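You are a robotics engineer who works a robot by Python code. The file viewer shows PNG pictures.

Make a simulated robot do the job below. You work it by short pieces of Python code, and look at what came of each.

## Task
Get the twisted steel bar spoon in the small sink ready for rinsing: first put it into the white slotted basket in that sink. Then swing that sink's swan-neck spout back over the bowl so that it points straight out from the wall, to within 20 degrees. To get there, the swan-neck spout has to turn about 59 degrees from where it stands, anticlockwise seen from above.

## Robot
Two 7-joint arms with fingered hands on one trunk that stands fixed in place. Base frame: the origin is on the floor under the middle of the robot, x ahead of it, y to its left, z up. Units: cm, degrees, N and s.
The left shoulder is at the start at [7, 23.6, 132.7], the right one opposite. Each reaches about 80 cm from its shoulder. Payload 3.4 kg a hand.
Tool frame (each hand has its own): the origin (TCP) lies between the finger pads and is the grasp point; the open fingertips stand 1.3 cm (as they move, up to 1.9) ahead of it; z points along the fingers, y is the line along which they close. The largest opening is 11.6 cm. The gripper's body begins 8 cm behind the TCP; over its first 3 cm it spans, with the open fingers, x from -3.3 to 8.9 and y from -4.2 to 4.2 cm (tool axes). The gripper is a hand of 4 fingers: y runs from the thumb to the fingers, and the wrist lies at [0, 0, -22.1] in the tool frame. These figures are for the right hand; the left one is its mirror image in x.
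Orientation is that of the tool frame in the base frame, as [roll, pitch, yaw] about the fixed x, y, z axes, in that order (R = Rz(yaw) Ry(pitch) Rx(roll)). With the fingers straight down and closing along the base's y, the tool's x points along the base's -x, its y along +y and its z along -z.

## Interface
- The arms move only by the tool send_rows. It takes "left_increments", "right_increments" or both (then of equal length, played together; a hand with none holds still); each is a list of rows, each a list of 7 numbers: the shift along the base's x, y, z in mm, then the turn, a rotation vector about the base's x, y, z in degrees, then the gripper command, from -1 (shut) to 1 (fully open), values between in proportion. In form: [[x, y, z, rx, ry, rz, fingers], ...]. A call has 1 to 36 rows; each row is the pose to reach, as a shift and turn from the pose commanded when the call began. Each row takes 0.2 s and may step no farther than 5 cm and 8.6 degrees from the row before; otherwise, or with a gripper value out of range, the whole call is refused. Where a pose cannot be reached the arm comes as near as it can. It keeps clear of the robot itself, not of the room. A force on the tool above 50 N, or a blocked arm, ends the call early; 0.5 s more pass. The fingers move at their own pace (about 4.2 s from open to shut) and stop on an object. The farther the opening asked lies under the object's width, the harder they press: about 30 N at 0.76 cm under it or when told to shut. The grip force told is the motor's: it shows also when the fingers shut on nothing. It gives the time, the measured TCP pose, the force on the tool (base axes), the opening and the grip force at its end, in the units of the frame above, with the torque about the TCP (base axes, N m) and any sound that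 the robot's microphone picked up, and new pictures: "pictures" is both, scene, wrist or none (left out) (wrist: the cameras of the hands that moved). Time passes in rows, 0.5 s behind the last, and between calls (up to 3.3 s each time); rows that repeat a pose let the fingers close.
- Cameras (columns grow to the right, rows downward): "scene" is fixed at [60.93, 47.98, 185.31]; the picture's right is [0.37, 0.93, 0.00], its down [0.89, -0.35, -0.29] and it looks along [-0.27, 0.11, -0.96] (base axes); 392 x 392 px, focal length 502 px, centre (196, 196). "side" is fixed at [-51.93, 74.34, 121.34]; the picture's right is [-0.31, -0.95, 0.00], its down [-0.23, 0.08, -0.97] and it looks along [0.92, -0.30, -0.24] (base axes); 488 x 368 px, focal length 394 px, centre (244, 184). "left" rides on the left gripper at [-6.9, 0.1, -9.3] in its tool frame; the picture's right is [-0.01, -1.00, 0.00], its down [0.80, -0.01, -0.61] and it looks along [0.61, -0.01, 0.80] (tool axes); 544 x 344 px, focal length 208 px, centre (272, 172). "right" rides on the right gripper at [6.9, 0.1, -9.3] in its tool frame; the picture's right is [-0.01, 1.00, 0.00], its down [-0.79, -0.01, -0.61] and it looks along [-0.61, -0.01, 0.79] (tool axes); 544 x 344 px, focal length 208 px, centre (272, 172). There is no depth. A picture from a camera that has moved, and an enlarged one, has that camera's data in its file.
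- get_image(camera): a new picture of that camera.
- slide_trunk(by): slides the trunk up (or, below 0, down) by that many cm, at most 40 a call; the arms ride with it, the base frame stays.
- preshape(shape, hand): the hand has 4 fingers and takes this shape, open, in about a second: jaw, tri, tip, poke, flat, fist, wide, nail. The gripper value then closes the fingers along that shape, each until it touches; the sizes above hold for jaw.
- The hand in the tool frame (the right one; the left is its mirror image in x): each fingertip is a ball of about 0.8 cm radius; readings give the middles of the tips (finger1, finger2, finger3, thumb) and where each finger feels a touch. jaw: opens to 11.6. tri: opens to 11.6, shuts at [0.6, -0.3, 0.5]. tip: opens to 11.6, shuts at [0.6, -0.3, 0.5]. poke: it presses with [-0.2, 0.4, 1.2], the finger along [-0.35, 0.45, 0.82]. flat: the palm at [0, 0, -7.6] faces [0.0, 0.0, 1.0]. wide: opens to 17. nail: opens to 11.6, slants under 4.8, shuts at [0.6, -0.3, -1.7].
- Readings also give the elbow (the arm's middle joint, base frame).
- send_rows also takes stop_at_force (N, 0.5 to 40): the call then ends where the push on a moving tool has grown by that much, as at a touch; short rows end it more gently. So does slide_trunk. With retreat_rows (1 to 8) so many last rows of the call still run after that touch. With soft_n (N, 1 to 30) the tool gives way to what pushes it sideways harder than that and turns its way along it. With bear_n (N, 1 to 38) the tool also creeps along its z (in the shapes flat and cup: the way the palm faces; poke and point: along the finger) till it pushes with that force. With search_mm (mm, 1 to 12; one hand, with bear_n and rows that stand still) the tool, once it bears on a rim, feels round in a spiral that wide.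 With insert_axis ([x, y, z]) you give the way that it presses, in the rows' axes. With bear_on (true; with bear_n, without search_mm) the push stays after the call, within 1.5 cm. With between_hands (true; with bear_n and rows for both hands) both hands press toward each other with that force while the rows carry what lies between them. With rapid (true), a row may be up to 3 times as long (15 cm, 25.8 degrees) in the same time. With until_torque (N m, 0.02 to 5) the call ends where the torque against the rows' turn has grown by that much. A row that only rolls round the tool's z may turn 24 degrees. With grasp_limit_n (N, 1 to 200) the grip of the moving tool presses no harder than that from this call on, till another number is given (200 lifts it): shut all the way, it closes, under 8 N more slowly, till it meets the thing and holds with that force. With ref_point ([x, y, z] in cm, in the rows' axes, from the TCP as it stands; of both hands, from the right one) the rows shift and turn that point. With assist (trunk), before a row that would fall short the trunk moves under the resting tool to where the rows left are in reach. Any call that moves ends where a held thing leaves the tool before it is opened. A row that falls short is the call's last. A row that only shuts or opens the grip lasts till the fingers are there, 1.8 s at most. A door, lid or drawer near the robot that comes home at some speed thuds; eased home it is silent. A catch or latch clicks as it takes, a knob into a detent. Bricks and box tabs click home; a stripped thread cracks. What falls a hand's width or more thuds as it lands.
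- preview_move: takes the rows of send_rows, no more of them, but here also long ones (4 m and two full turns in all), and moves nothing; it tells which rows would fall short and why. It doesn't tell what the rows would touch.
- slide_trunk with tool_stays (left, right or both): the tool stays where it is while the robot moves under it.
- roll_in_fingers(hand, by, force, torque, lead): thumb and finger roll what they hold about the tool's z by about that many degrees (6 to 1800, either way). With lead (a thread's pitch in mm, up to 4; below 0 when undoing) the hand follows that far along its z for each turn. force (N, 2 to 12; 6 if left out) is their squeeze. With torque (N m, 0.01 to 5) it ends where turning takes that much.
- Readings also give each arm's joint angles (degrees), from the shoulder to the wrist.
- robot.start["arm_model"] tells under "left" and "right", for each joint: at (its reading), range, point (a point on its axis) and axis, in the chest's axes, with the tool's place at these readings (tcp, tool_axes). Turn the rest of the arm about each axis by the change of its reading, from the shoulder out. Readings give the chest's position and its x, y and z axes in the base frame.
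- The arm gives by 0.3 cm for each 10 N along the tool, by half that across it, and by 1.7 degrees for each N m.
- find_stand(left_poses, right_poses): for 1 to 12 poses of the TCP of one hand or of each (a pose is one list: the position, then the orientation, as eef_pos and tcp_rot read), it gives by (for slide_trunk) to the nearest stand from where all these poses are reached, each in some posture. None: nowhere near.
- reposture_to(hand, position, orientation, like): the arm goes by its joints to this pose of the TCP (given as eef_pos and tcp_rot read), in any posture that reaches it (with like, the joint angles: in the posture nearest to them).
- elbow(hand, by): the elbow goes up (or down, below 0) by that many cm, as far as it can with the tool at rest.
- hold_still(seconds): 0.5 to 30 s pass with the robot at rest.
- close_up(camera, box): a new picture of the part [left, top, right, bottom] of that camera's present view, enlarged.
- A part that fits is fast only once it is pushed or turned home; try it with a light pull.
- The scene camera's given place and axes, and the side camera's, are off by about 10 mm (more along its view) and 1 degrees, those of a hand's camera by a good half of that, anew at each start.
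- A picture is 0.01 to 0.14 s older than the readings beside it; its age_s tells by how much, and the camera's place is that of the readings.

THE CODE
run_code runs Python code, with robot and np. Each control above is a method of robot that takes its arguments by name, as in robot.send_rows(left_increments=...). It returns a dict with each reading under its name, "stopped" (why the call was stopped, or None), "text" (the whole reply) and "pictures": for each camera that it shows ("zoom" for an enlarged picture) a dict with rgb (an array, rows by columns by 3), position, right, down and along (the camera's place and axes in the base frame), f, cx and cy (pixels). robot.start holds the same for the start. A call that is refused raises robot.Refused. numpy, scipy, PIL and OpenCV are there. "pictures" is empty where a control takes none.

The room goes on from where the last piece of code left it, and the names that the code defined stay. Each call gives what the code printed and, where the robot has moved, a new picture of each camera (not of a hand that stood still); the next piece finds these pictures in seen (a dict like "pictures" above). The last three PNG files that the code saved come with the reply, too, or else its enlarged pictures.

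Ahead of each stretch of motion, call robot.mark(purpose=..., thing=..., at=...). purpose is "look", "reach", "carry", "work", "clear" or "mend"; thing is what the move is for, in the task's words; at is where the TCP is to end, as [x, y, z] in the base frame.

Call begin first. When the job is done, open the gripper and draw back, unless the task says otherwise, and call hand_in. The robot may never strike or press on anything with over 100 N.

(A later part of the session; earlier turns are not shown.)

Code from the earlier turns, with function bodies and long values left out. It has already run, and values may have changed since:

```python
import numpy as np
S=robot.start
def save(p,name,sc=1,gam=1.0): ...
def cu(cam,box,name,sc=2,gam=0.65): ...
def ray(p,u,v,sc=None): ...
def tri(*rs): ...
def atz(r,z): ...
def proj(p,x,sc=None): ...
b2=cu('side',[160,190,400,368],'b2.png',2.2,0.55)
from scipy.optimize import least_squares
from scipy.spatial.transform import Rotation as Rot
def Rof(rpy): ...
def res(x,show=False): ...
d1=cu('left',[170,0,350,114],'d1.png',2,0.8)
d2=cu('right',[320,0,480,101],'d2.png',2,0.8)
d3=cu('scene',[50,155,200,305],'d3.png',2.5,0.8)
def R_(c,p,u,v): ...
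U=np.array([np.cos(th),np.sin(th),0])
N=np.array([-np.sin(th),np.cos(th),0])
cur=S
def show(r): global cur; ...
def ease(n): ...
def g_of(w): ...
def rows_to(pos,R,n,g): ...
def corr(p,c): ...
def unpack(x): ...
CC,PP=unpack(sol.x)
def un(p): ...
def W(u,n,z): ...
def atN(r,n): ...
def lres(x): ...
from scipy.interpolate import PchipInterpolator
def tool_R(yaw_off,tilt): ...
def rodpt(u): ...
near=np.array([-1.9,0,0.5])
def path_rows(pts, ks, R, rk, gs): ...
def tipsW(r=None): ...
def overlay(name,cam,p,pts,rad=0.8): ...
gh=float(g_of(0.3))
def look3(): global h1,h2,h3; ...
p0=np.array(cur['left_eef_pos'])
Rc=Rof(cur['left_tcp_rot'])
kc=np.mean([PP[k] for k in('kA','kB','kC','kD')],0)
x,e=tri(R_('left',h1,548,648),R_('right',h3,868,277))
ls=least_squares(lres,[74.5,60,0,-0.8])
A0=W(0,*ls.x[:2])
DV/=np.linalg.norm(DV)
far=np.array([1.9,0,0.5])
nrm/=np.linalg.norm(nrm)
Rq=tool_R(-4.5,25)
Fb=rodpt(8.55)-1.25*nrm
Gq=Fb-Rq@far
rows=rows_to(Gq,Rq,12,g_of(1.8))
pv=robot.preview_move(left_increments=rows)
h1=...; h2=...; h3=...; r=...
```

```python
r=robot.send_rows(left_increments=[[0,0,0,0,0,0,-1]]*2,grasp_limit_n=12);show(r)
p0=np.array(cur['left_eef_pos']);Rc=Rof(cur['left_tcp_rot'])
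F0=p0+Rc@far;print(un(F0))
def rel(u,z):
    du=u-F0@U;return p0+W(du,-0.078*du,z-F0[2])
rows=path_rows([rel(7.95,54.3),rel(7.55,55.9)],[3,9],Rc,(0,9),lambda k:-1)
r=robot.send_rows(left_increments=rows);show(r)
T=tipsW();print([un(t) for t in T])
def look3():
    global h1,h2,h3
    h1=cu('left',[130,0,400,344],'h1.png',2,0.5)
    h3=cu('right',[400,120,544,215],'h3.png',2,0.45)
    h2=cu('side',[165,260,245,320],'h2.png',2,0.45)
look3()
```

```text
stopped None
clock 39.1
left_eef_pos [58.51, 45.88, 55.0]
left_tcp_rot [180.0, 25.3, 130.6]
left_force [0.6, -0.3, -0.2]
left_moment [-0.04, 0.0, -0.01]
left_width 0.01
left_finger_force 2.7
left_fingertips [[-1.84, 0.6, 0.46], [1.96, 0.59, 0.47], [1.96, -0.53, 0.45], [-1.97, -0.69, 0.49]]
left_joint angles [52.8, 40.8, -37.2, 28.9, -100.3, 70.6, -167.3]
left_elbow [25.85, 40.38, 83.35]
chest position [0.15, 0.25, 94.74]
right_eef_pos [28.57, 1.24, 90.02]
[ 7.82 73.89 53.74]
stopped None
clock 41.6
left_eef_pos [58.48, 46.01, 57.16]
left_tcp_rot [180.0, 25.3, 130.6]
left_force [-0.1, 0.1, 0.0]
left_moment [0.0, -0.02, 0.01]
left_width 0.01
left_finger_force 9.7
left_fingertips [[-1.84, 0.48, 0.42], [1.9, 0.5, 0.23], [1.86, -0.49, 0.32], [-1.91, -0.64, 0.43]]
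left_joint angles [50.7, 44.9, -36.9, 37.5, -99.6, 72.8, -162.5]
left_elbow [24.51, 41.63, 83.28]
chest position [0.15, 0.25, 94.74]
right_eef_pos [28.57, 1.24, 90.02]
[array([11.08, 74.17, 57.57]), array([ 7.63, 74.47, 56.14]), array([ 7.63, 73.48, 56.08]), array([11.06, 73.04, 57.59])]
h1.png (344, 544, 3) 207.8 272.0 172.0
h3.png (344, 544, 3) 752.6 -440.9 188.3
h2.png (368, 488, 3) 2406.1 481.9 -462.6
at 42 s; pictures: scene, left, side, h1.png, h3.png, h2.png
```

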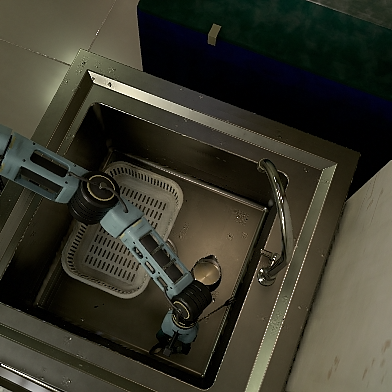

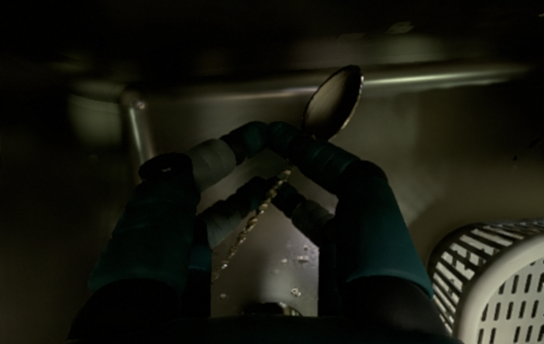

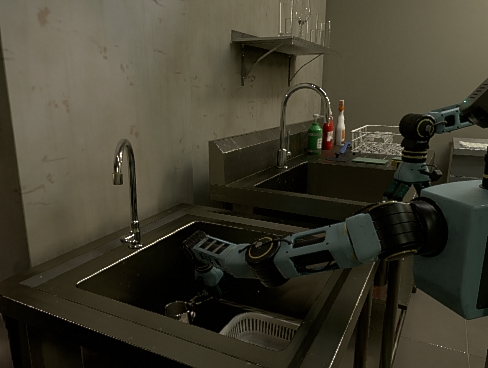

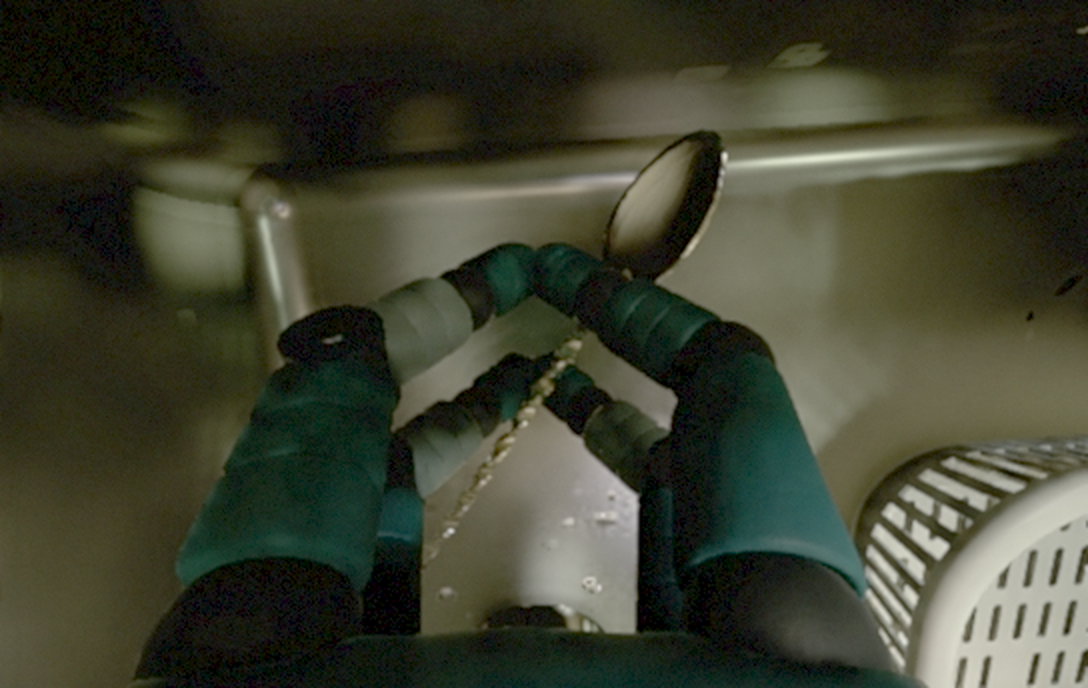

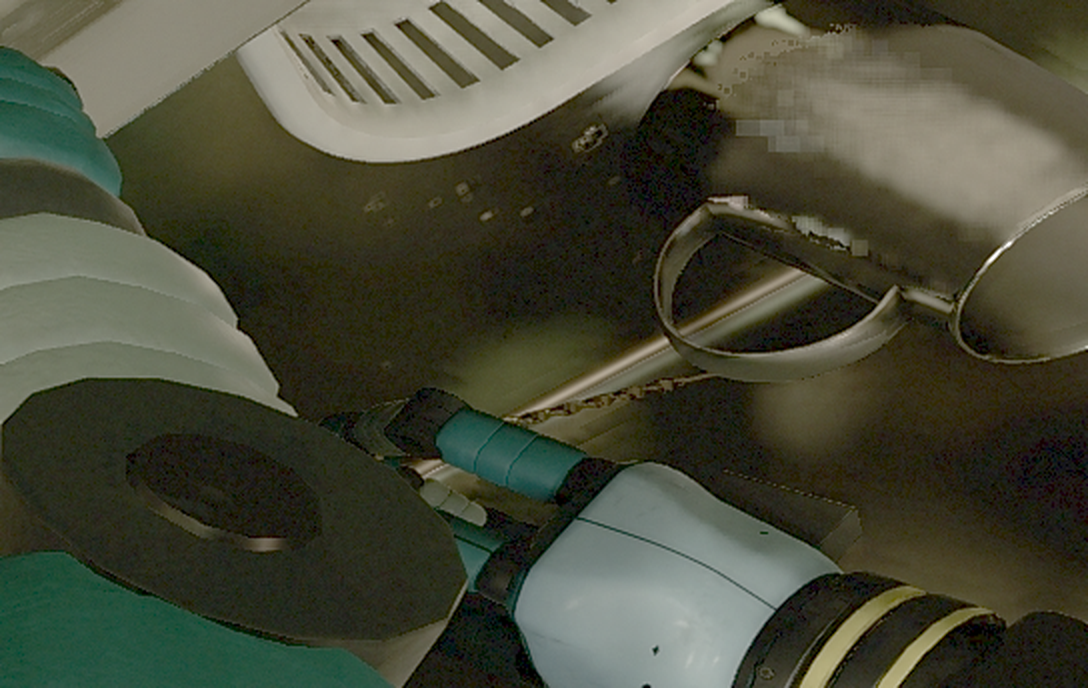

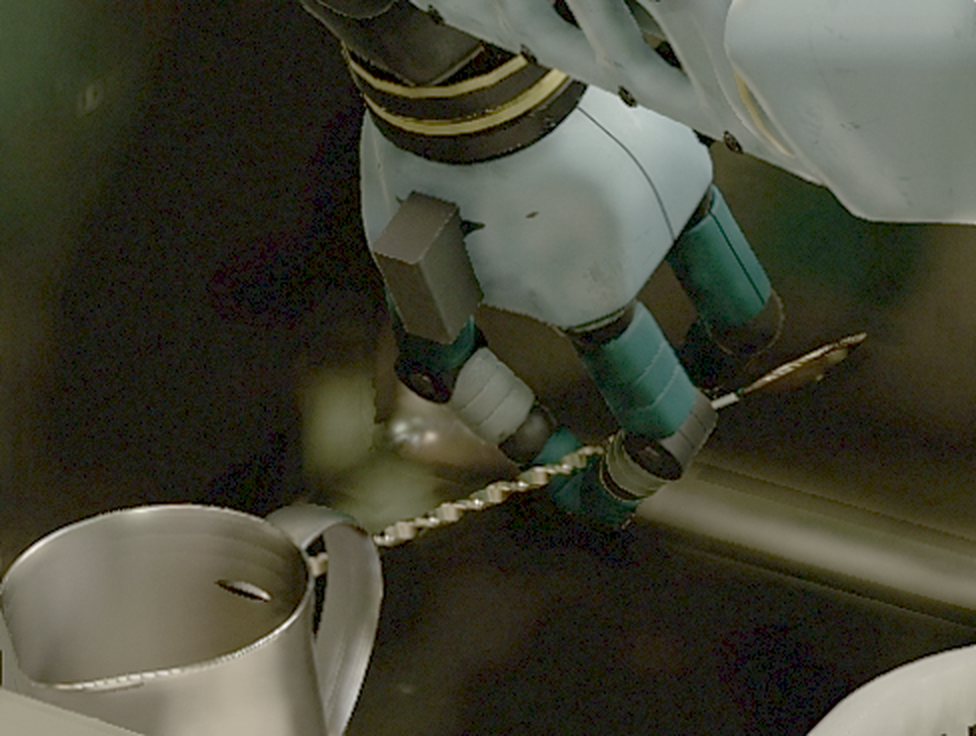

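```python
g1=cu('scene',[135,265,255,385],'g1.png',2.5,0.55)
g2=cu('scene',[195,280,250,335],'g2.png',2.5,0.55)
g3=cu('left',[170,50,400,310],'g3.png',2.4,0.5)
print(g1['age_s'],h1['age_s'],h2['age_s'],h3['age_s'])
x,e=tri(R_('left',h1,714,132),R_('side',h2,864,336));print('btip',un(x),e)
L=[R_('right',h3,530,417),R_('right',h3,660,386),R_('side',h2,400,533),R_('side',h2,540,474),R_('side',h2,725,401),R_('left',h1,575,343),R_('left',h1,505,445),R_('left',h1,450,528)]
ls=least_squares(lres,[78,56,-0.5,0]);print(ls.x,np.round(ls.fun,2),np.degrees(np.arctan(ls.x[2:])))
```

```text
g1.png (392, 392, 3) 1640.6 199.3 -225.4
g2.png (392, 392, 3) 3579.5 7.1 -598.7
g3.png (344, 544, 3) 275.0 254.8 161.4
0.041 0.027 0.017 0.015
btip [13.67 69.18 58.85] [0.02, 0.02]
[78.80416566 56.25137677 -0.71268973  0.1748221 ] [ 0.01  0.02 -0.05  0.02  0.01 -0.01  0.02 -0.01] [-35.47708186   9.91635527]
at 42 s; pictures: g1.png, g2.png, g3.png
```

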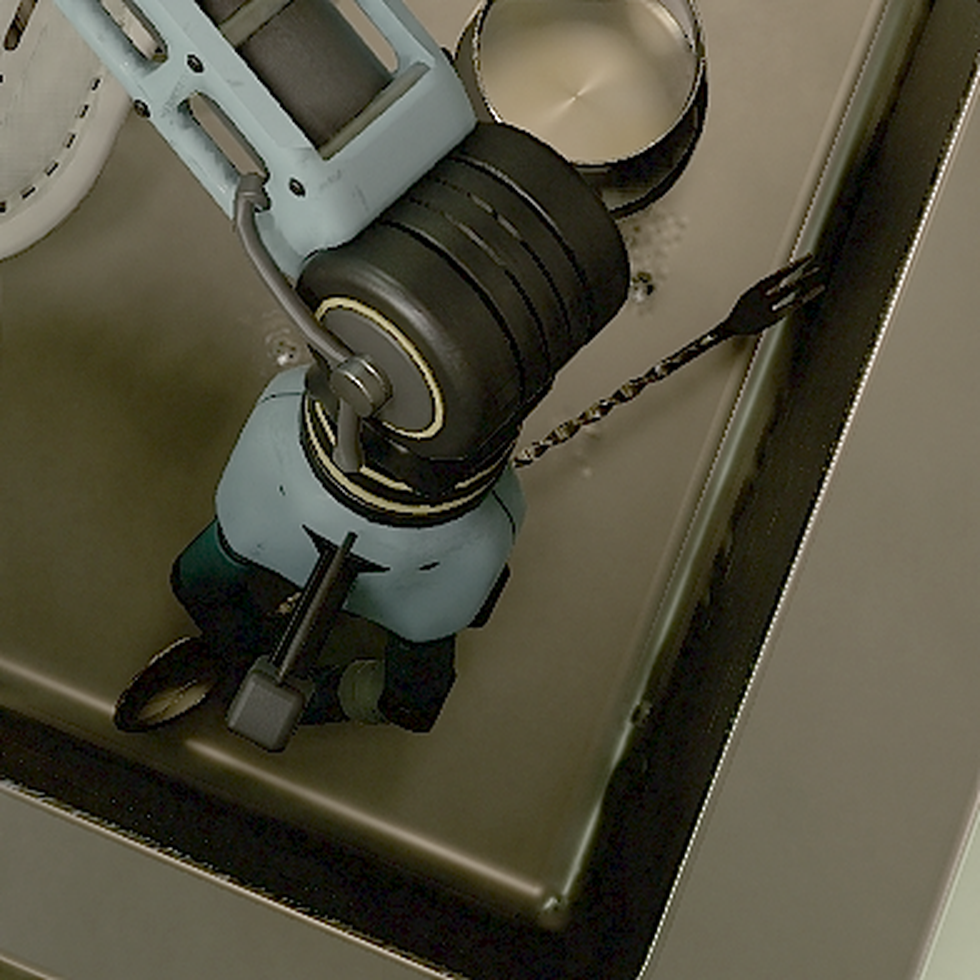

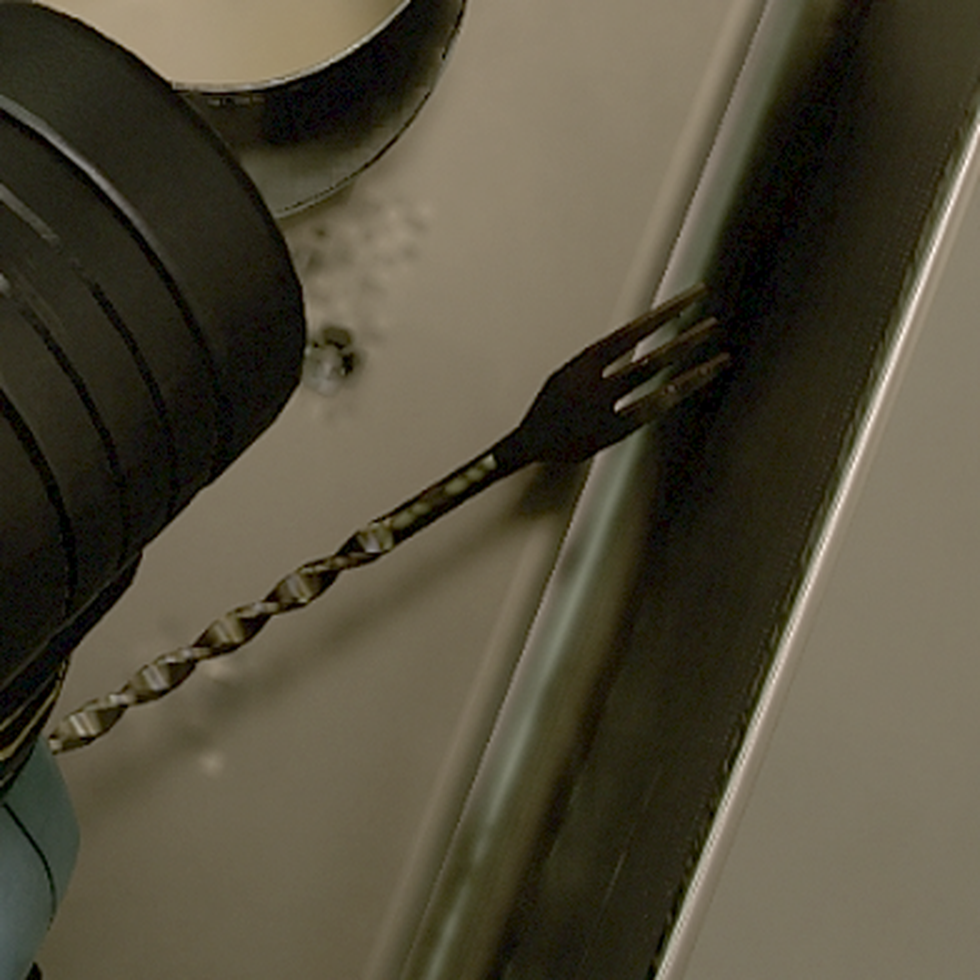

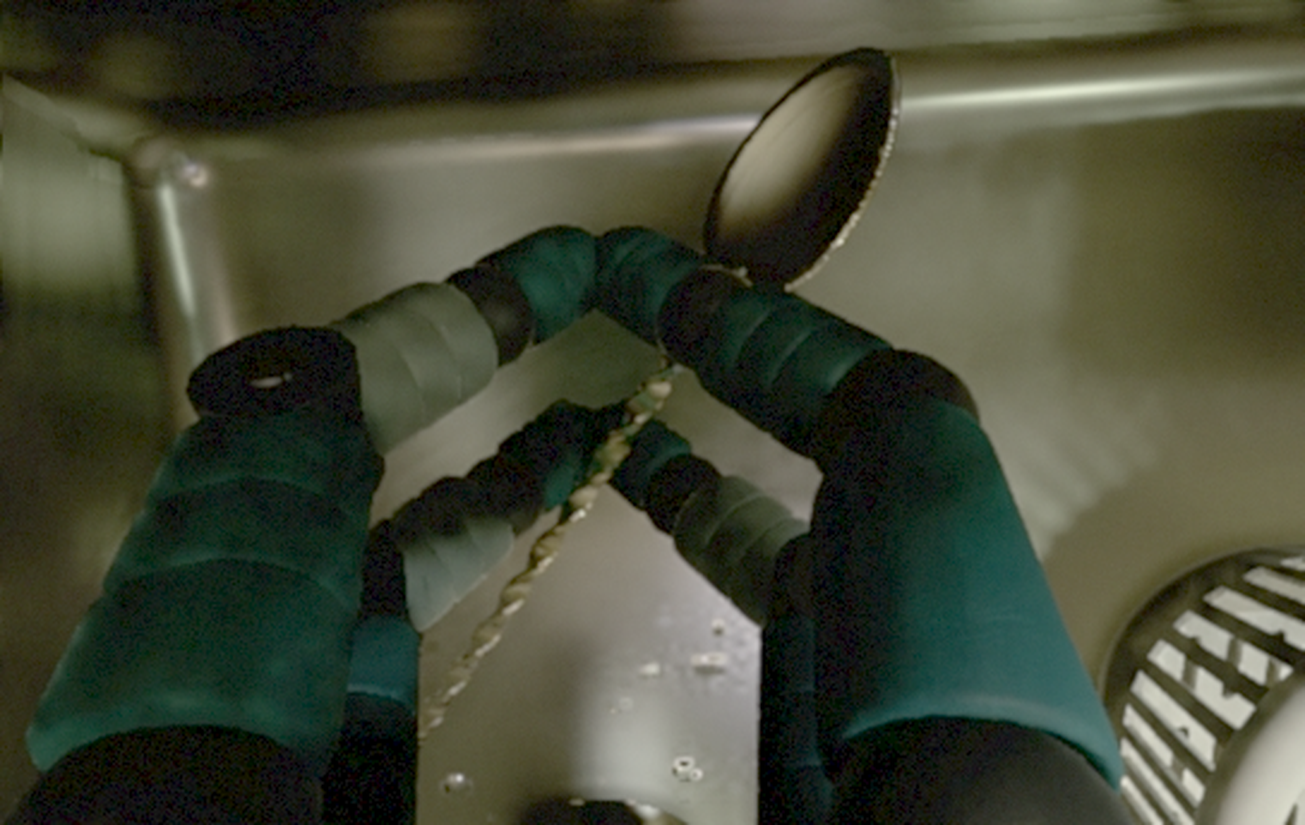

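```python
r=robot.hold_still(seconds=1.0);show(r);print(r.get('left_mean force'))
g1=cu('scene',[135,265,255,385],'g1.png',2.5,0.55)
g3=cu('left',[170,50,400,310],'g3.png',2.4,0.5)
h2=cu('side',[165,260,245,320],'h2.png',2,0.45)
```

```text
stopped None
clock 42.6
left_eef_pos [58.49, 46.0, 57.16]
left_tcp_rot [180.0, 25.3, 130.6]
left_force [0.8, 0.0, -0.2]
left_moment [-0.01, 0.01, -0.01]
left_width 0.01
left_finger_force 11.2
left_fingertips [[-1.88, 0.49, 0.43], [1.87, 0.4, 0.51], [1.91, -0.44, 0.48], [-1.91, -0.64, 0.43]]
left_joint angles [50.7, 44.9, -36.9, 37.5, -99.6, 72.8, -162.5]
left_elbow [24.51, 41.63, 83.28]
chest position [0.15, 0.25, 94.74]
right_eef_pos [28.57, 1.24, 90.02]
[-0.2, -0.15, -0.19]
g1.png (392, 392, 3) 1640.6 199.3 -225.4
g3.png (344, 544, 3) 275.0 254.8 161.4
h2.png (368, 488, 3) 2406.1 481.9 -462.6
at 43 s; pictures: scene, side, g1.png, g3.png, h2.png
```

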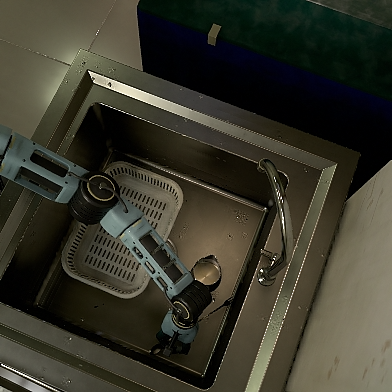

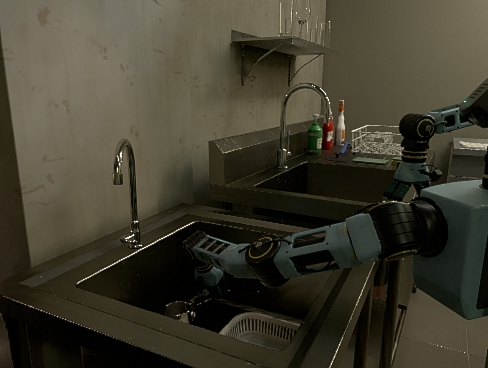

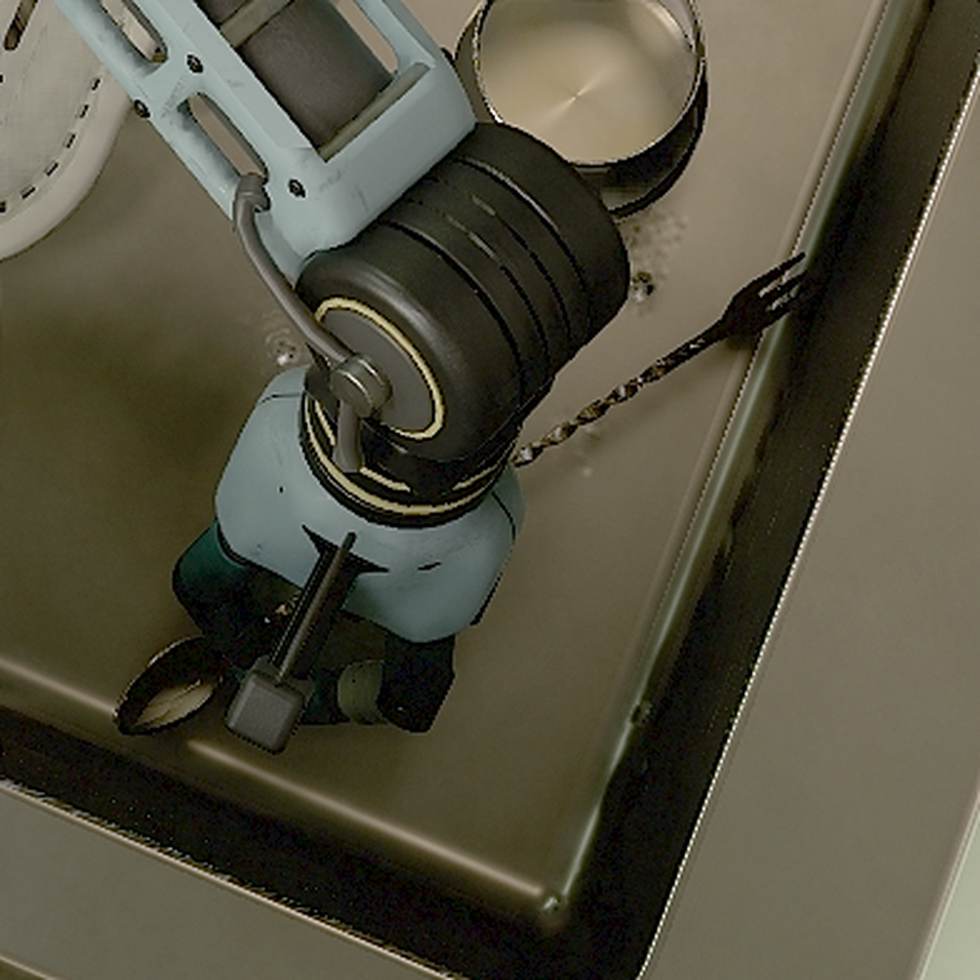

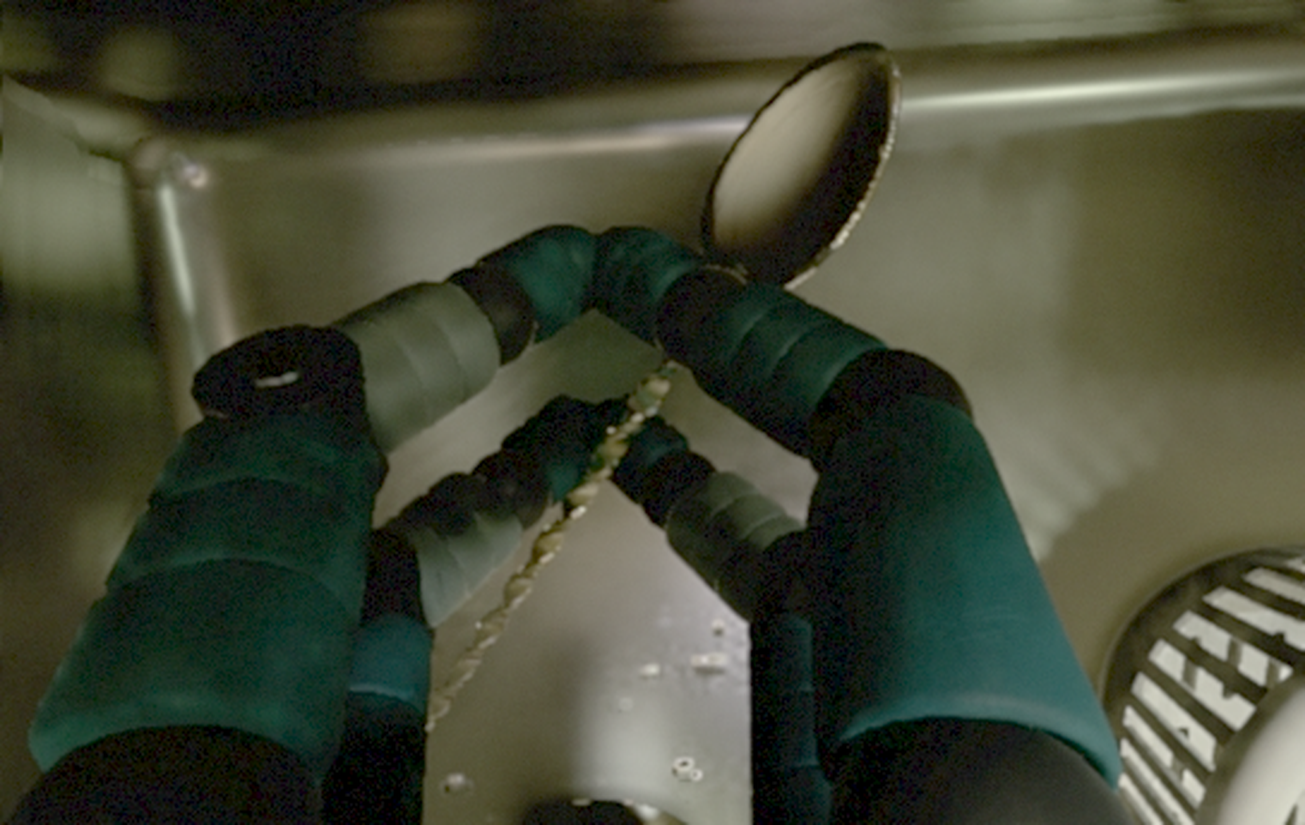

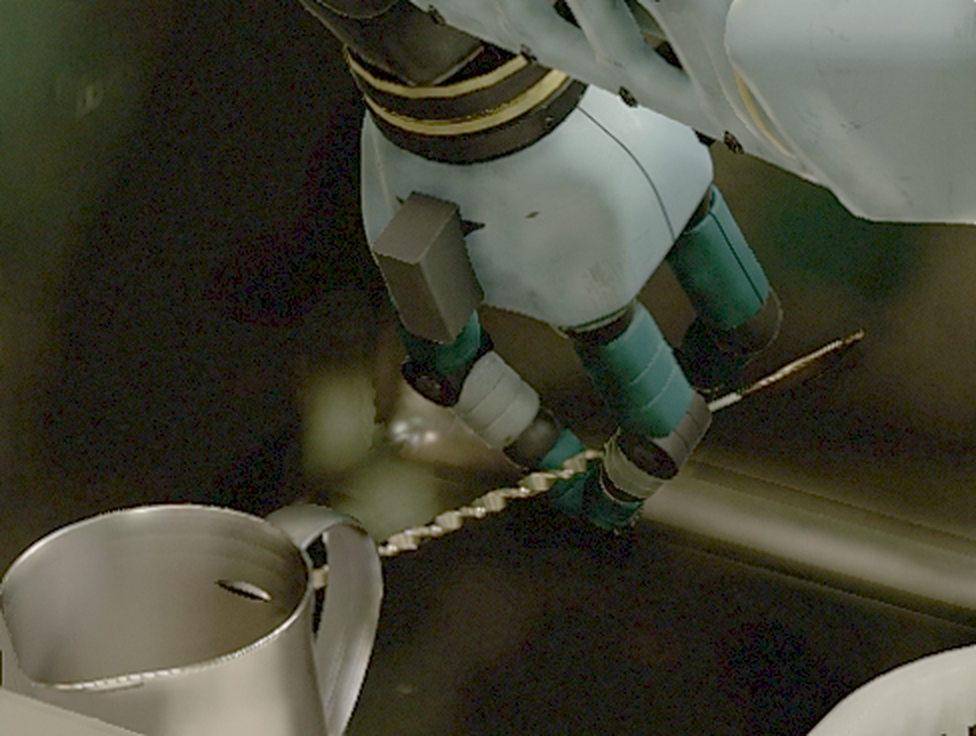

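```python
x,e=tri(R_('left',g3,884,45),R_('side',h2,861,334),R_('scene',g1,116,725));print('btip',un(x),e);BT=x
L=[R_('scene',g1,530,456),R_('scene',g1,720,330),R_('side',h2,400,544),R_('side',h2,540,480),R_('side',h2,725,401),R_('left',g3,657,385),R_('left',g3,547,545),R_('left',g3,450,692)]
ls=least_squares(lres,[78,56,-0.5,0]);print(ls.x,np.round(ls.fun,2))
A0=W(0,*ls.x[:2]);DV=W(1,*ls.x[2:]);DV/=np.linalg.norm(DV);print('dir',un(DV),'ftip',un(tri(R_('scene',g1,810,268),(A0,DV))[0]))
p0=np.array(cur['left_eef_pos']);Rc=Rof(cur['left_tcp_rot'])
dT=Rc.T@DV;aT=Rc.T@(A0-p0);VT=aT+dT*(1.9-aT[0])/dT[0];print('rod in tool',dT.round(3),'at V',VT.round(2),'at thumb',(aT+dT*(-1.9-aT[0])/dT[0]).round(2),'s_v',((BT-(p0+Rc@VT))@DV).round(2))
sl=np.radians(38);tT=np.array([0,-np.sin(sl),-np.cos(sl)]);nT=np.cross(dT,tT);nT/=np.linalg.norm(nT)
if (Rc@nT)[2]<0:nT=-nT
print('n',un(Rc@nT))
BT_=np.array([dT,np.cross(nT,dT),nT]).T
UNZ=np.array([U,N,[0,0,1]]).T
def hand_R(psi,pitch,roll):
    # spoon frame (x to the bowl, z the rails' normal); pitch>0: bowl end up
    return UNZ@Rot.from_euler('ZYX',[psi,-pitch,roll],degrees=True).as_matrix()@BT_.T
e0=Rot.from_matrix(UNZ.T@Rc@BT_).as_euler('ZYX',degrees=True);e0[1]*=-1;print('psi,pitch,roll',e0,'V',un(p0+Rc@VT))
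AM=S['arm_model']['left']
def fk(q,chest):
    R=np.eye(3);t=np.zeros(3);pts=[]
    for a,p,ax,qq in zip(AM['at'],AM['point'],AM['axis'],q):
        p=np.array(p);ax=np.array(ax)/np.linalg.norm(ax);pts.append(R@p+t+chest)
        Rj=Rot.from_rotvec(ax*np.radians(qq-a)).as_matrix();t=t+R@(p-Rj@p);R=R@Rj
    return R@np.array(AM['tcp'])+t+chest,R@np.array(AM['tool_axes']).T,pts
q0=np.array(cur['left_joint angles']);ch=np.array(cur['chest position']);P_,R__,pts=fk(q0,ch);print(P_.round(1),p0,pts[3].round(1))
def ik(P,R,q,chest):
    q=q.copy()
    for it in range(15):
        def er(q):
            a,b,_=fk(q,chest);return np.r_[a-P,30*Rot.from_matrix(b@R.T).as_rotvec()]
        e=er(q)
        if np.linalg.norm(e)<1e-2:break
        J=np.array([(er(q+1e-3*np.eye(7)[i])-e)/1e-3 for i in range(7)]).T
        q-=np.linalg.pinv(J)@e
    return q
def plan(keys,ks):
    p0=np.array(cur['left_eef_pos']);Rc=Rof(cur['left_tcp_rot'])
    e0=Rot.from_matrix(UNZ.T@Rc@BT_).as_euler('ZYX',degrees=True);e0[1]*=-1
    k0=np.r_[UNZ.T@(p0+Rc@VT),e0]
    f=PchipInterpolator([-1,0,*ks,ks[-1]+1],np.vstack([k0,k0,keys,keys[-1]]))
    out=[];rows=[]
    for k in range(1,ks[-1]+1):
        v=f(k);R=hand_R(*v[3:]);P=UNZ@v[:3]-R@VT;out.append((P,R))
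        rows.append([*map(float,(P-p0)*10),*map(float,np.degrees(Rot.from_matrix(R@Rc.T).as_rotvec())),-1])
    return out,rows
def sim(poses,step=2,dz=0):
    q=np.array(cur['left_joint angles']);ch=np.array(cur['chest position'])+[0,0,dz]
    off=np.array(cur['left_eef_pos'])-fk(q,np.array(cur['chest position']))[0]
    for i,(P,R) in enumerate(poses):
        q=ik(P,R,q,ch+off);pts=fk(q,ch+off)[2]
        if i%step==step-1:print(i+1,q.round(0),'el',un(pts[3]).round(0),'wr',un(pts[5]).round(0),'box',un(P+R@np.array([5.3,1,-8.5])).round(1),'kn',un(P+R@np.array([2.5,-5,-3.5])).round(1),'fork',un(P+R@(VT-18.3*dT)).round(1))
poses,rows=plan(np.array([[7.2,73,60,-35,0,-22],[6.5,71,66,-30,0,-18],[0,62,67,-10,0,-18],[-6.5,53,66,0,2,-20],[-7,52,56,0,10,-30]]),[8,14,20,26,34])
sim(poses)
```

```text
btip [13.77 69.24 58.87] [0.07, 0.07, 0.07]
[78.98654815 55.68789892 -0.72905544  0.23001696] [ 0.14  0.01 -0.05  0.03 -0.01  0.02 -0.02 -0.14]
dir [ 0.79 -0.58  0.18] ftip [-7.01 84.03 54.08]
rod in tool [-0.837 -0.512  0.193] at V [ 1.9  -0.16 -1.06] at thumb [-1.9  -2.49 -0.18] s_v 8.3
n [0.31 0.65 0.7 ]
psi,pitch,roll [-36.09412327  10.52914685 -44.7289227 ] V [ 7.04 73.85 57.31]
[58.3 46.  57.7] [58.49 46.   57.16] [24.4 41.8 83.6]
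2 [  46.   49.  -36.   47.  -99.   69. -158.] el [-14.  47.  82.] wr [-0. 73. 77.] box [ 0.9 75.1 62.8] kn [ 5.1 69.  59.2] fork [-7.6 84.4 54.7]
4 [  37.   55.  -35.   63. -101.   60. -151.] el [-18.  46.  82.] wr [-1. 70. 78.] box [ 0.8 74.  63.4] kn [ 5.2 68.6 59.1] fork [-7.7 84.2 56.5]
6 [  29.   61.  -34.   75. -106.   50. -143.] el [-21.  45.  83.] wr [-1. 67. 77.] box [ 0.7 72.9 64.1] kn [ 5.4 68.2 59.1] fork [-7.7 83.9 58.5]
8 [  25.   65.  -33.   82. -110.   44. -137.] el [-23.  44.  83.] wr [-1. 65. 78.] box [ 0.6 72.1 64.9] kn [ 5.4 67.9 59.7] fork [-7.8 83.5 60. ]
10 [  23.   68.  -32.   87. -111.   42. -132.] el [-24.  44.  85.] wr [-2. 64. 79.] box [ 0.4 71.4 66.6] kn [ 5.4 67.4 61.4] fork [-8.  82.8 61.9]
12 [  21.   73.  -31.   93. -114.   42. -125.] el [-26.  44.  86.] wr [-2. 63. 81.] box [ 0.2 70.5 69. ] kn [ 5.4 66.7 63.8] fork [-8.6 81.7 64.4]
14 [  19.   76.  -30.   98. -117.   42. -116.] el [-27.  44.  88.] wr [-2. 61. 83.] box [-0.2 69.2 70.6] kn [ 5.2 65.8 65.3] fork [-9.4 80.2 66. ]
16 [  14.   83.  -29.  106. -124.   41.  -99.] el [-28.  44.  90.] wr [-2. 58. 83.] box [-1.3 66.5 71.1] kn [ 4.3 63.5 65.8] fork [-11.5  76.5  66.5]
18 [   7.   96.  -31.  118. -136.   40.  -72.] el [-29.  43.  96.] wr [-3. 54. 84.] box [-3.5 62.2 71.4] kn [ 2.5 60.  66.2] fork [-15.   70.6  66.9]
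20 [   9.  105.  -37.  127. -145.   42.  -51.] el [-29.  42. 100.] wr [-5. 50. 84.] box [-5.6 58.1 71.6] kn [ 0.6 56.6 66.3] fork [-18.   65.2  67. ]
22 [  12.  111.  -46.  136. -153.   44.  -36.] el [-30.  41. 103.] wr [-6. 46. 84.] box [-7.9 54.1 71.4] kn [-1.6 53.1 66.2] fork [-20.8  60.2  66.8]
24 [  15.  117.  -55.  144. -161.   46.  -25.] el [-30.  39. 105.] wr [-8. 43. 84.] box [-10.3  50.3  71.1] kn [-3.8 49.6 65.9] fork [-23.5  55.4  66.2]
26 [  17.  119.  -60.  147. -166.   46.  -19.] el [-30.  38. 105.] wr [-10.  41.  83.] box [-11.5  48.3  70.6] kn [-5.  47.8 65.5] fork [-24.8  53.   65.4]
28 [  17.  117.  -63.  145. -170.   43.  -17.] el [-31.  39. 104.] wr [-10.  41.  82.] box [-11.9  48.1  68.7] kn [-5.2 47.4 63.9] fork [-25.   52.6  62.9]
30 [  16.  112.  -68.  140. -176.   39.  -13.] el [-31.  40. 102.] wr [-12.  42.  79.] box [-12.3  48.1  65.3] kn [-5.4 47.  60.9] fork [-25.1  52.3  58.6]
32 [  16.  107.  -72.  134. -181.   34.  -10.] el [-31.  41. 100.] wr [-12.  43.  76.] box [-12.6  48.2  62. ] kn [-5.5 46.8 58. ] fork [-25.   52.1  54.6]
34 [  16.  105.  -73.  131. -183.   32.   -8.] el [-31.  41.  99.] wr [-13.  43.  74.] box [-12.8  48.2  60.6] kn [-5.6 46.8 56.6] fork [-25.   52.   52.8]
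at 43 s; pictures: none, as the robot has not moved
```

```python
poses,rows=plan(np.array([[7.3,72.9,59.3,-35.5,3,-19]]),[10])
pv=robot.preview_move(left_increments=rows);print(pv['text'])
if 'every row is in reach' in pv['text']:
    robot.mark(purpose='carry',thing='twisted steel bar spoon',at=list(map(float,W(-6,53,55).round(1))))
    r=robot.send_rows(left_increments=rows);show(r)
    g1=cu('scene',[125,235,275,385],'g1.png',2.5,0.55)
    g3=cu('left',[170,50,400,310],'g3.png',2.4,0.5)
    h2=cu('side',[165,240,275,320],'h2.png',2,0.45)
```

```text
every row is in reach
left fingertips at the last pose, as now bent (base frame): [[59.5, 44.1, 60.4], [57.8, 46.9, 58.4], [57.2, 46.3, 58.1], [58.8, 43.4, 60.0]]
stopped None
clock 45.2
left_eef_pos [58.11, 45.26, 59.56]
left_tcp_rot [150.4, 29.9, 120.8]
left_force [-0.4, -0.8, -0.2]
left_moment [-0.01, -0.01, 0.05]
left_width 0.01
left_finger_force 12.2
left_fingertips [[-1.88, 0.49, 0.43], [1.87, 0.4, 0.51], [1.91, -0.44, 0.48], [-1.91, -0.64, 0.43]]
left_joint angles [20.8, 64.9, -31.3, 81.5, -106.4, 38.0, -139.5]
left_elbow [13.67, 47.51, 83.72]
chest position [0.11, 0.26, 94.74]
right_eef_pos [28.57, 1.24, 90.02]
g1.png (392, 392, 3) 1312.5 185.5 -101.9
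g3.png (344, 544, 3) 275.0 254.8 161.4
h2.png (368, 488, 3) 1749.9 350.5 -241.9
at 45 s; pictures: scene, left, side, g1.png, g3.png, h2.png
```

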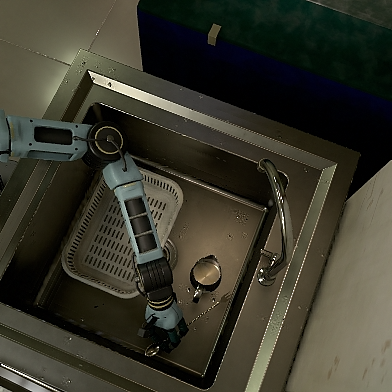

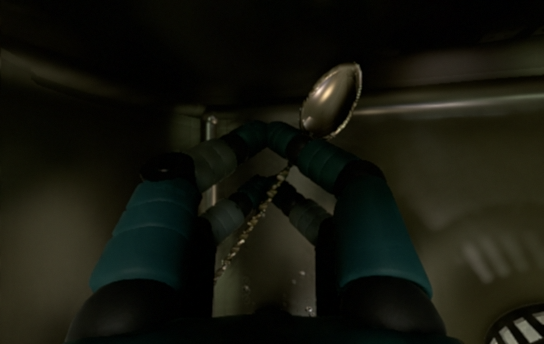

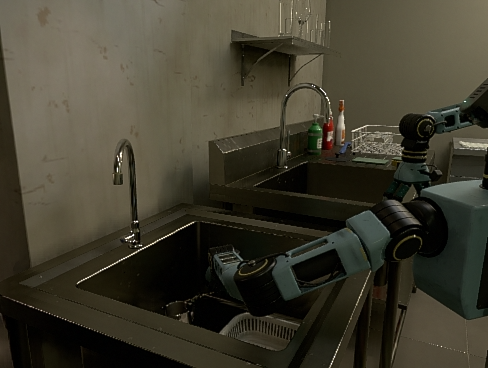

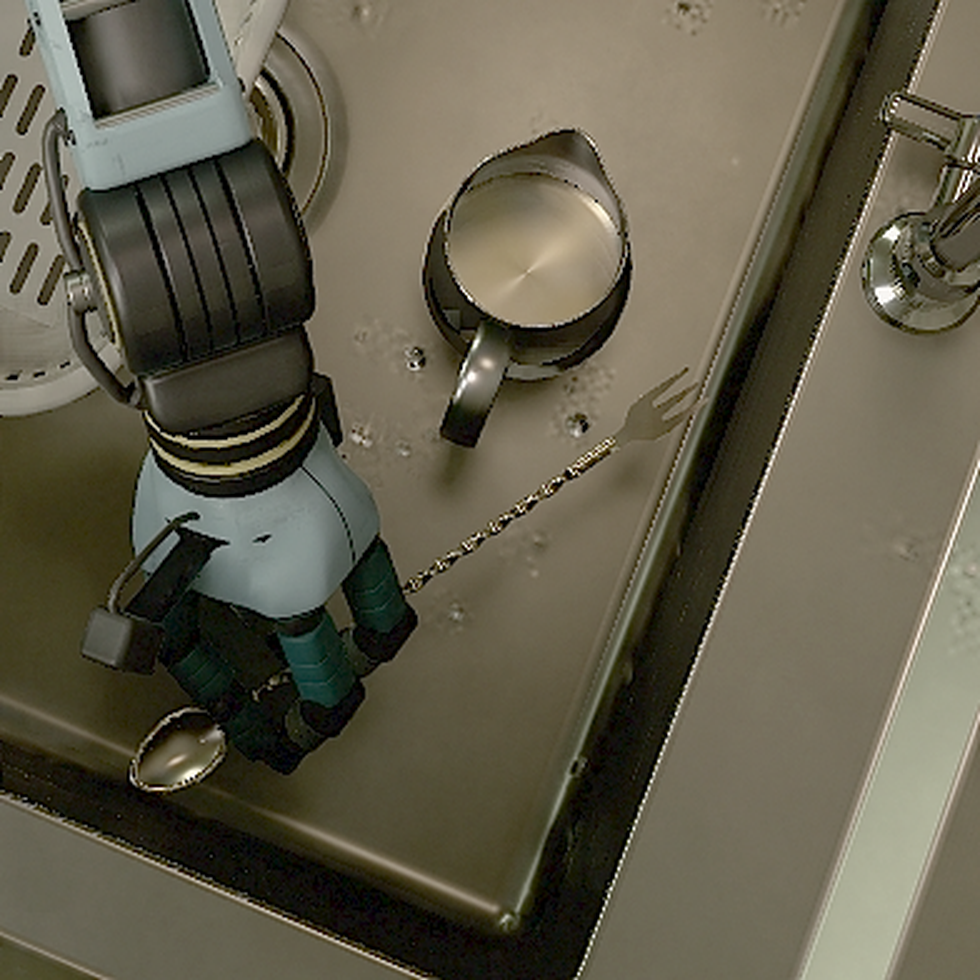

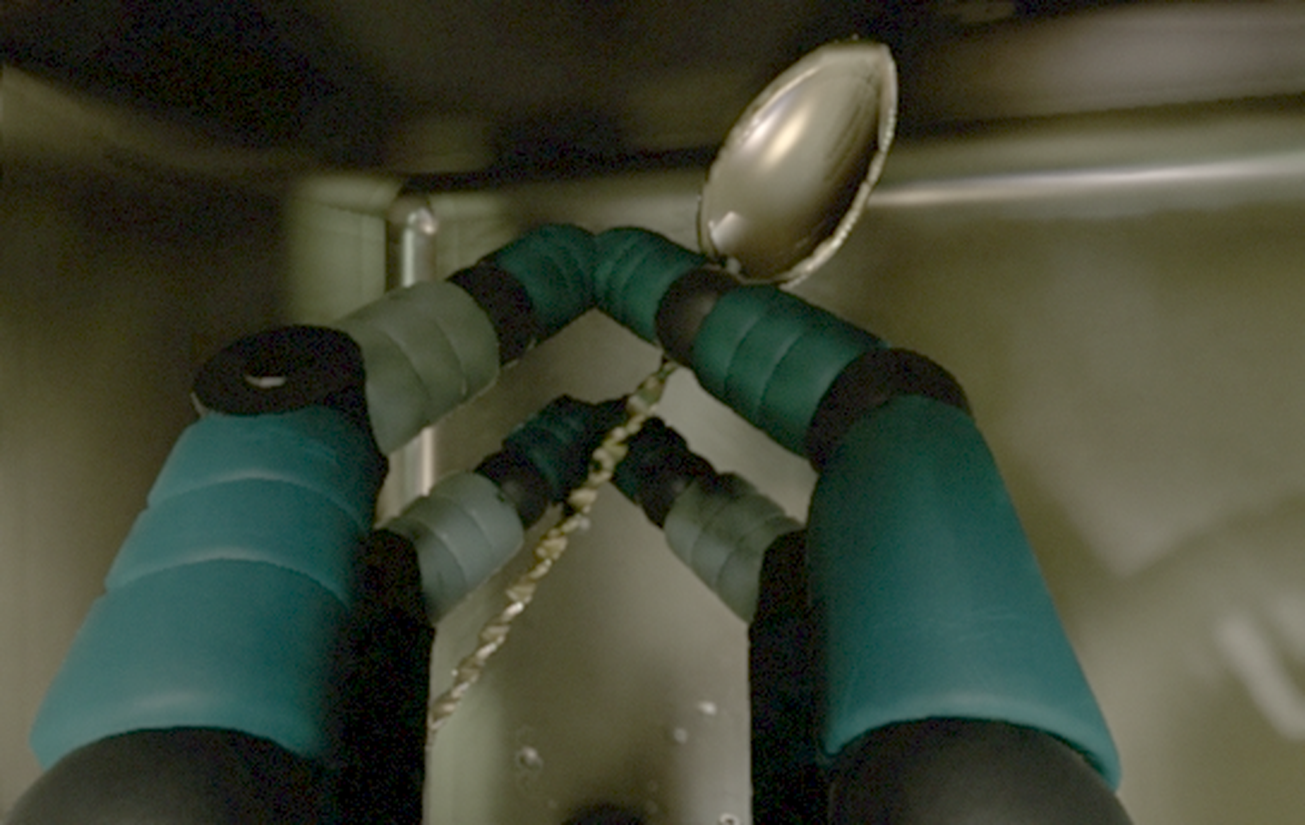

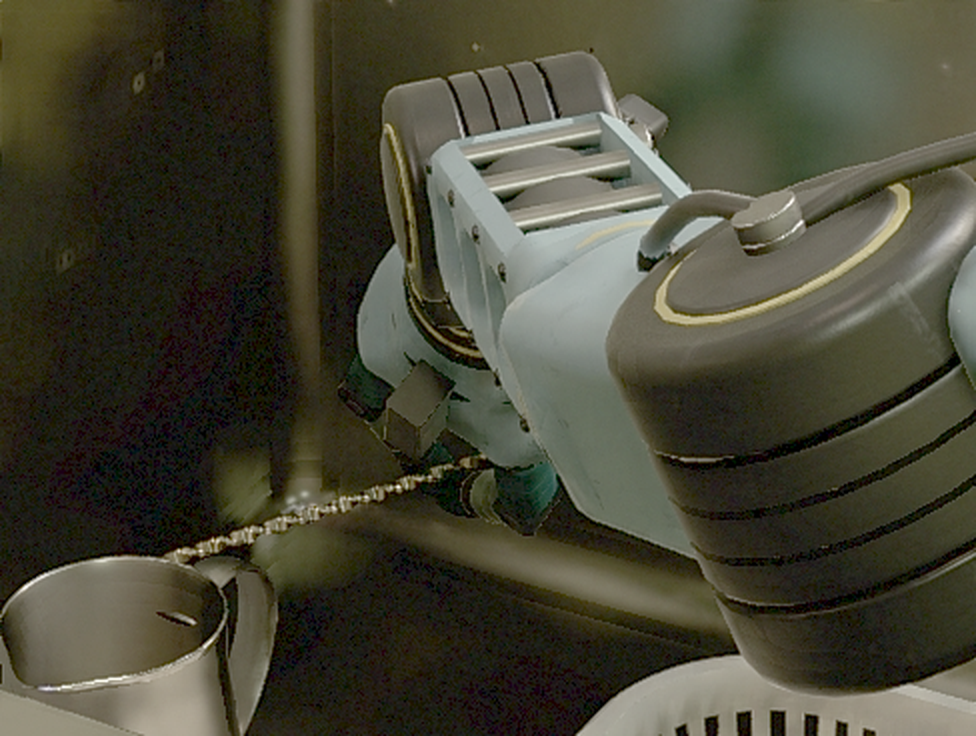

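```python
r=robot.slide_trunk(by=12);show(r)
g3=cu('left',[170,50,400,310],'g3.png',2,0.5)
print('basket centre',un(kc))
x,e=tri(R_('scene',d3,655,108),R_('left',d1,320,580));print('rim approx',un(x),e)
for z in(59,60,61):print(z,un(atz(R_('scene',d3,760,570),z)),un(atz(R_('right',d2,700,410),z)),un(atz(R_('side',b2,300,612),z)))
poses,rows=plan(np.array([[1,63,70,-16,2,-19],[-7.0,53,65,-2,3,-20],[-8.0,52.0,56,0,8,-22]]),[8,16,24])
sim(poses)
print(robot.preview_move(left_increments=rows)['text'])
```

```text
stopped None
clock 47.4
left_eef_pos [58.0, 45.1, 71.57]
left_tcp_rot [150.5, 30.1, 120.9]
left_force [-0.7, 0.5, -0.6]
left_moment [0.0, -0.02, -0.02]
left_width 0.01
left_finger_force 12.1
left_fingertips [[-1.88, 0.49, 0.43], [1.87, 0.4, 0.51], [1.91, -0.44, 0.48], [-1.91, -0.64, 0.43]]
left_joint angles [19.6, 64.1, -29.4, 81.6, -107.0, 38.6, -139.8]
left_elbow [13.92, 47.37, 95.39]
chest position [0.22, 0.05, 106.71]
right_eef_pos [28.41, 1.21, 101.99]
g3.png (344, 544, 3) 275.0 254.8 161.4
basket centre [-12.79  50.28  51.62]
rim approx [-31.28  49.55  53.28] [0.28, 0.28]
59 [-13.09  62.39  59.  ] [-13.67  61.65  59.  ] [-5.51 61.78 59.  ]
60 [-12.92  62.5   60.  ] [-13.31  61.08  60.  ] [-6.84 61.04 60.  ]
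61 [-12.75  62.61  61.  ] [-12.97  60.51  61.  ] [-8.18 60.3  61.  ]
2 [  16.   67.  -29.   86. -111.   37. -132.] el [-25.  43.  96.] wr [-3. 63. 88.] box [-0.2 70.4 75.6] kn [ 5.2 66.5 70.7] fork [-8.7 81.6 70.3]
4 [   8.   73.  -27.   96. -123.   34. -111.] el [-27.  43.  97.] wr [-4. 60. 88.] box [-1.7 67.2 75.4] kn [ 4.  63.8 70.4] fork [-11.2  77.5  70.1]
6 [  -5.   79.  -23.  106. -140.   33.  -85.] el [-29.  42. 100.] wr [-4. 56. 87.] box [-3.4 63.3 75. ] kn [ 2.5 60.5 70. ] fork [-14.1  72.5  69.8]
8 [ -17.   86.  -18.  113. -155.   34.  -61.] el [-29.  42. 103.] wr [-5. 52. 87.] box [-5.2 59.8 74.5] kn [ 1.  57.6 69.4] fork [-16.6  68.   69.4]
10 [ -24.   96.  -20.  120. -170.   36.  -35.] el [-29.  43. 107.] wr [-7. 49. 86.] box [-7.1 56.5 73.7] kn [-0.7 54.7 68.7] fork [-19.1  63.8  68.6]
12 [ -23.   99.  -30.  125. -180.   42.  -19.] el [-28.  44. 108.] wr [-8. 45. 85.] box [-9.3 53.  72.5] kn [-2.8 51.6 67.5] fork [-21.8  59.4  67.3]
14 [ -23.   99.  -35.  127. -188.   47.  -11.] el [-28.  43. 108.] wr [-10.  43.  84.] box [-11.2  50.   71.1] kn [-4.7 49.1 66.1] fork [-24.1  55.6  65.8]
16 [ -24.   96.  -38.  127. -192.   49.   -8.] el [-29.  43. 107.] wr [-11.  41.  82.] box [-12.3  48.5  69.5] kn [-5.6 47.7 64.6] fork [-25.3  53.6  64. ]
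18 [ -25.   91.  -38.  123. -195.   47.   -8.] el [-30.  42. 104.] wr [-11.  41.  80.] box [-12.7  48.1  67.1] kn [-6.  47.3 62.3] fork [-25.7  53.   61.4]
20 [ -26.   84.  -39.  117. -199.   45.   -8.] el [-31.  41. 101.] wr [-12.  41.  77.] box [-13.1  47.7  64. ] kn [-6.2 47.  59.4] fork [-25.9  52.4  57.9]
22 [ -25.   78.  -39.  112. -204.   41.   -7.] el [-31.  40.  99.] wr [-13.  41.  74.] box [-13.4  47.6  61.3] kn [-6.4 46.8 56.9] fork [-26.1  52.1  54.8]
24 [ -25.   75.  -39.  109. -205.   40.   -7.] el [-31.  39.  98.] wr [-13.  41.  73.] box [-13.5  47.5  60.2] kn [-6.5 46.8 55.9] fork [-26.1  52.   53.4]
left hand would fall short: row 15 (row 15: joint 5 at its end (1 is at the shoulder); short by 1.3 cm and 1.0 degrees; another posture of the arm reaches the last pose; with assist the robot looks for a place from which the rows are in reach)
left fingertips at the last pose, as now bent (base frame): [[34.9, 42.5, 57.2], [32.0, 43.6, 55.0], [31.9, 42.7, 54.7], [34.7, 41.4, 56.9]]
at 47 s; pictures: scene, right, left, side, g3.png
```

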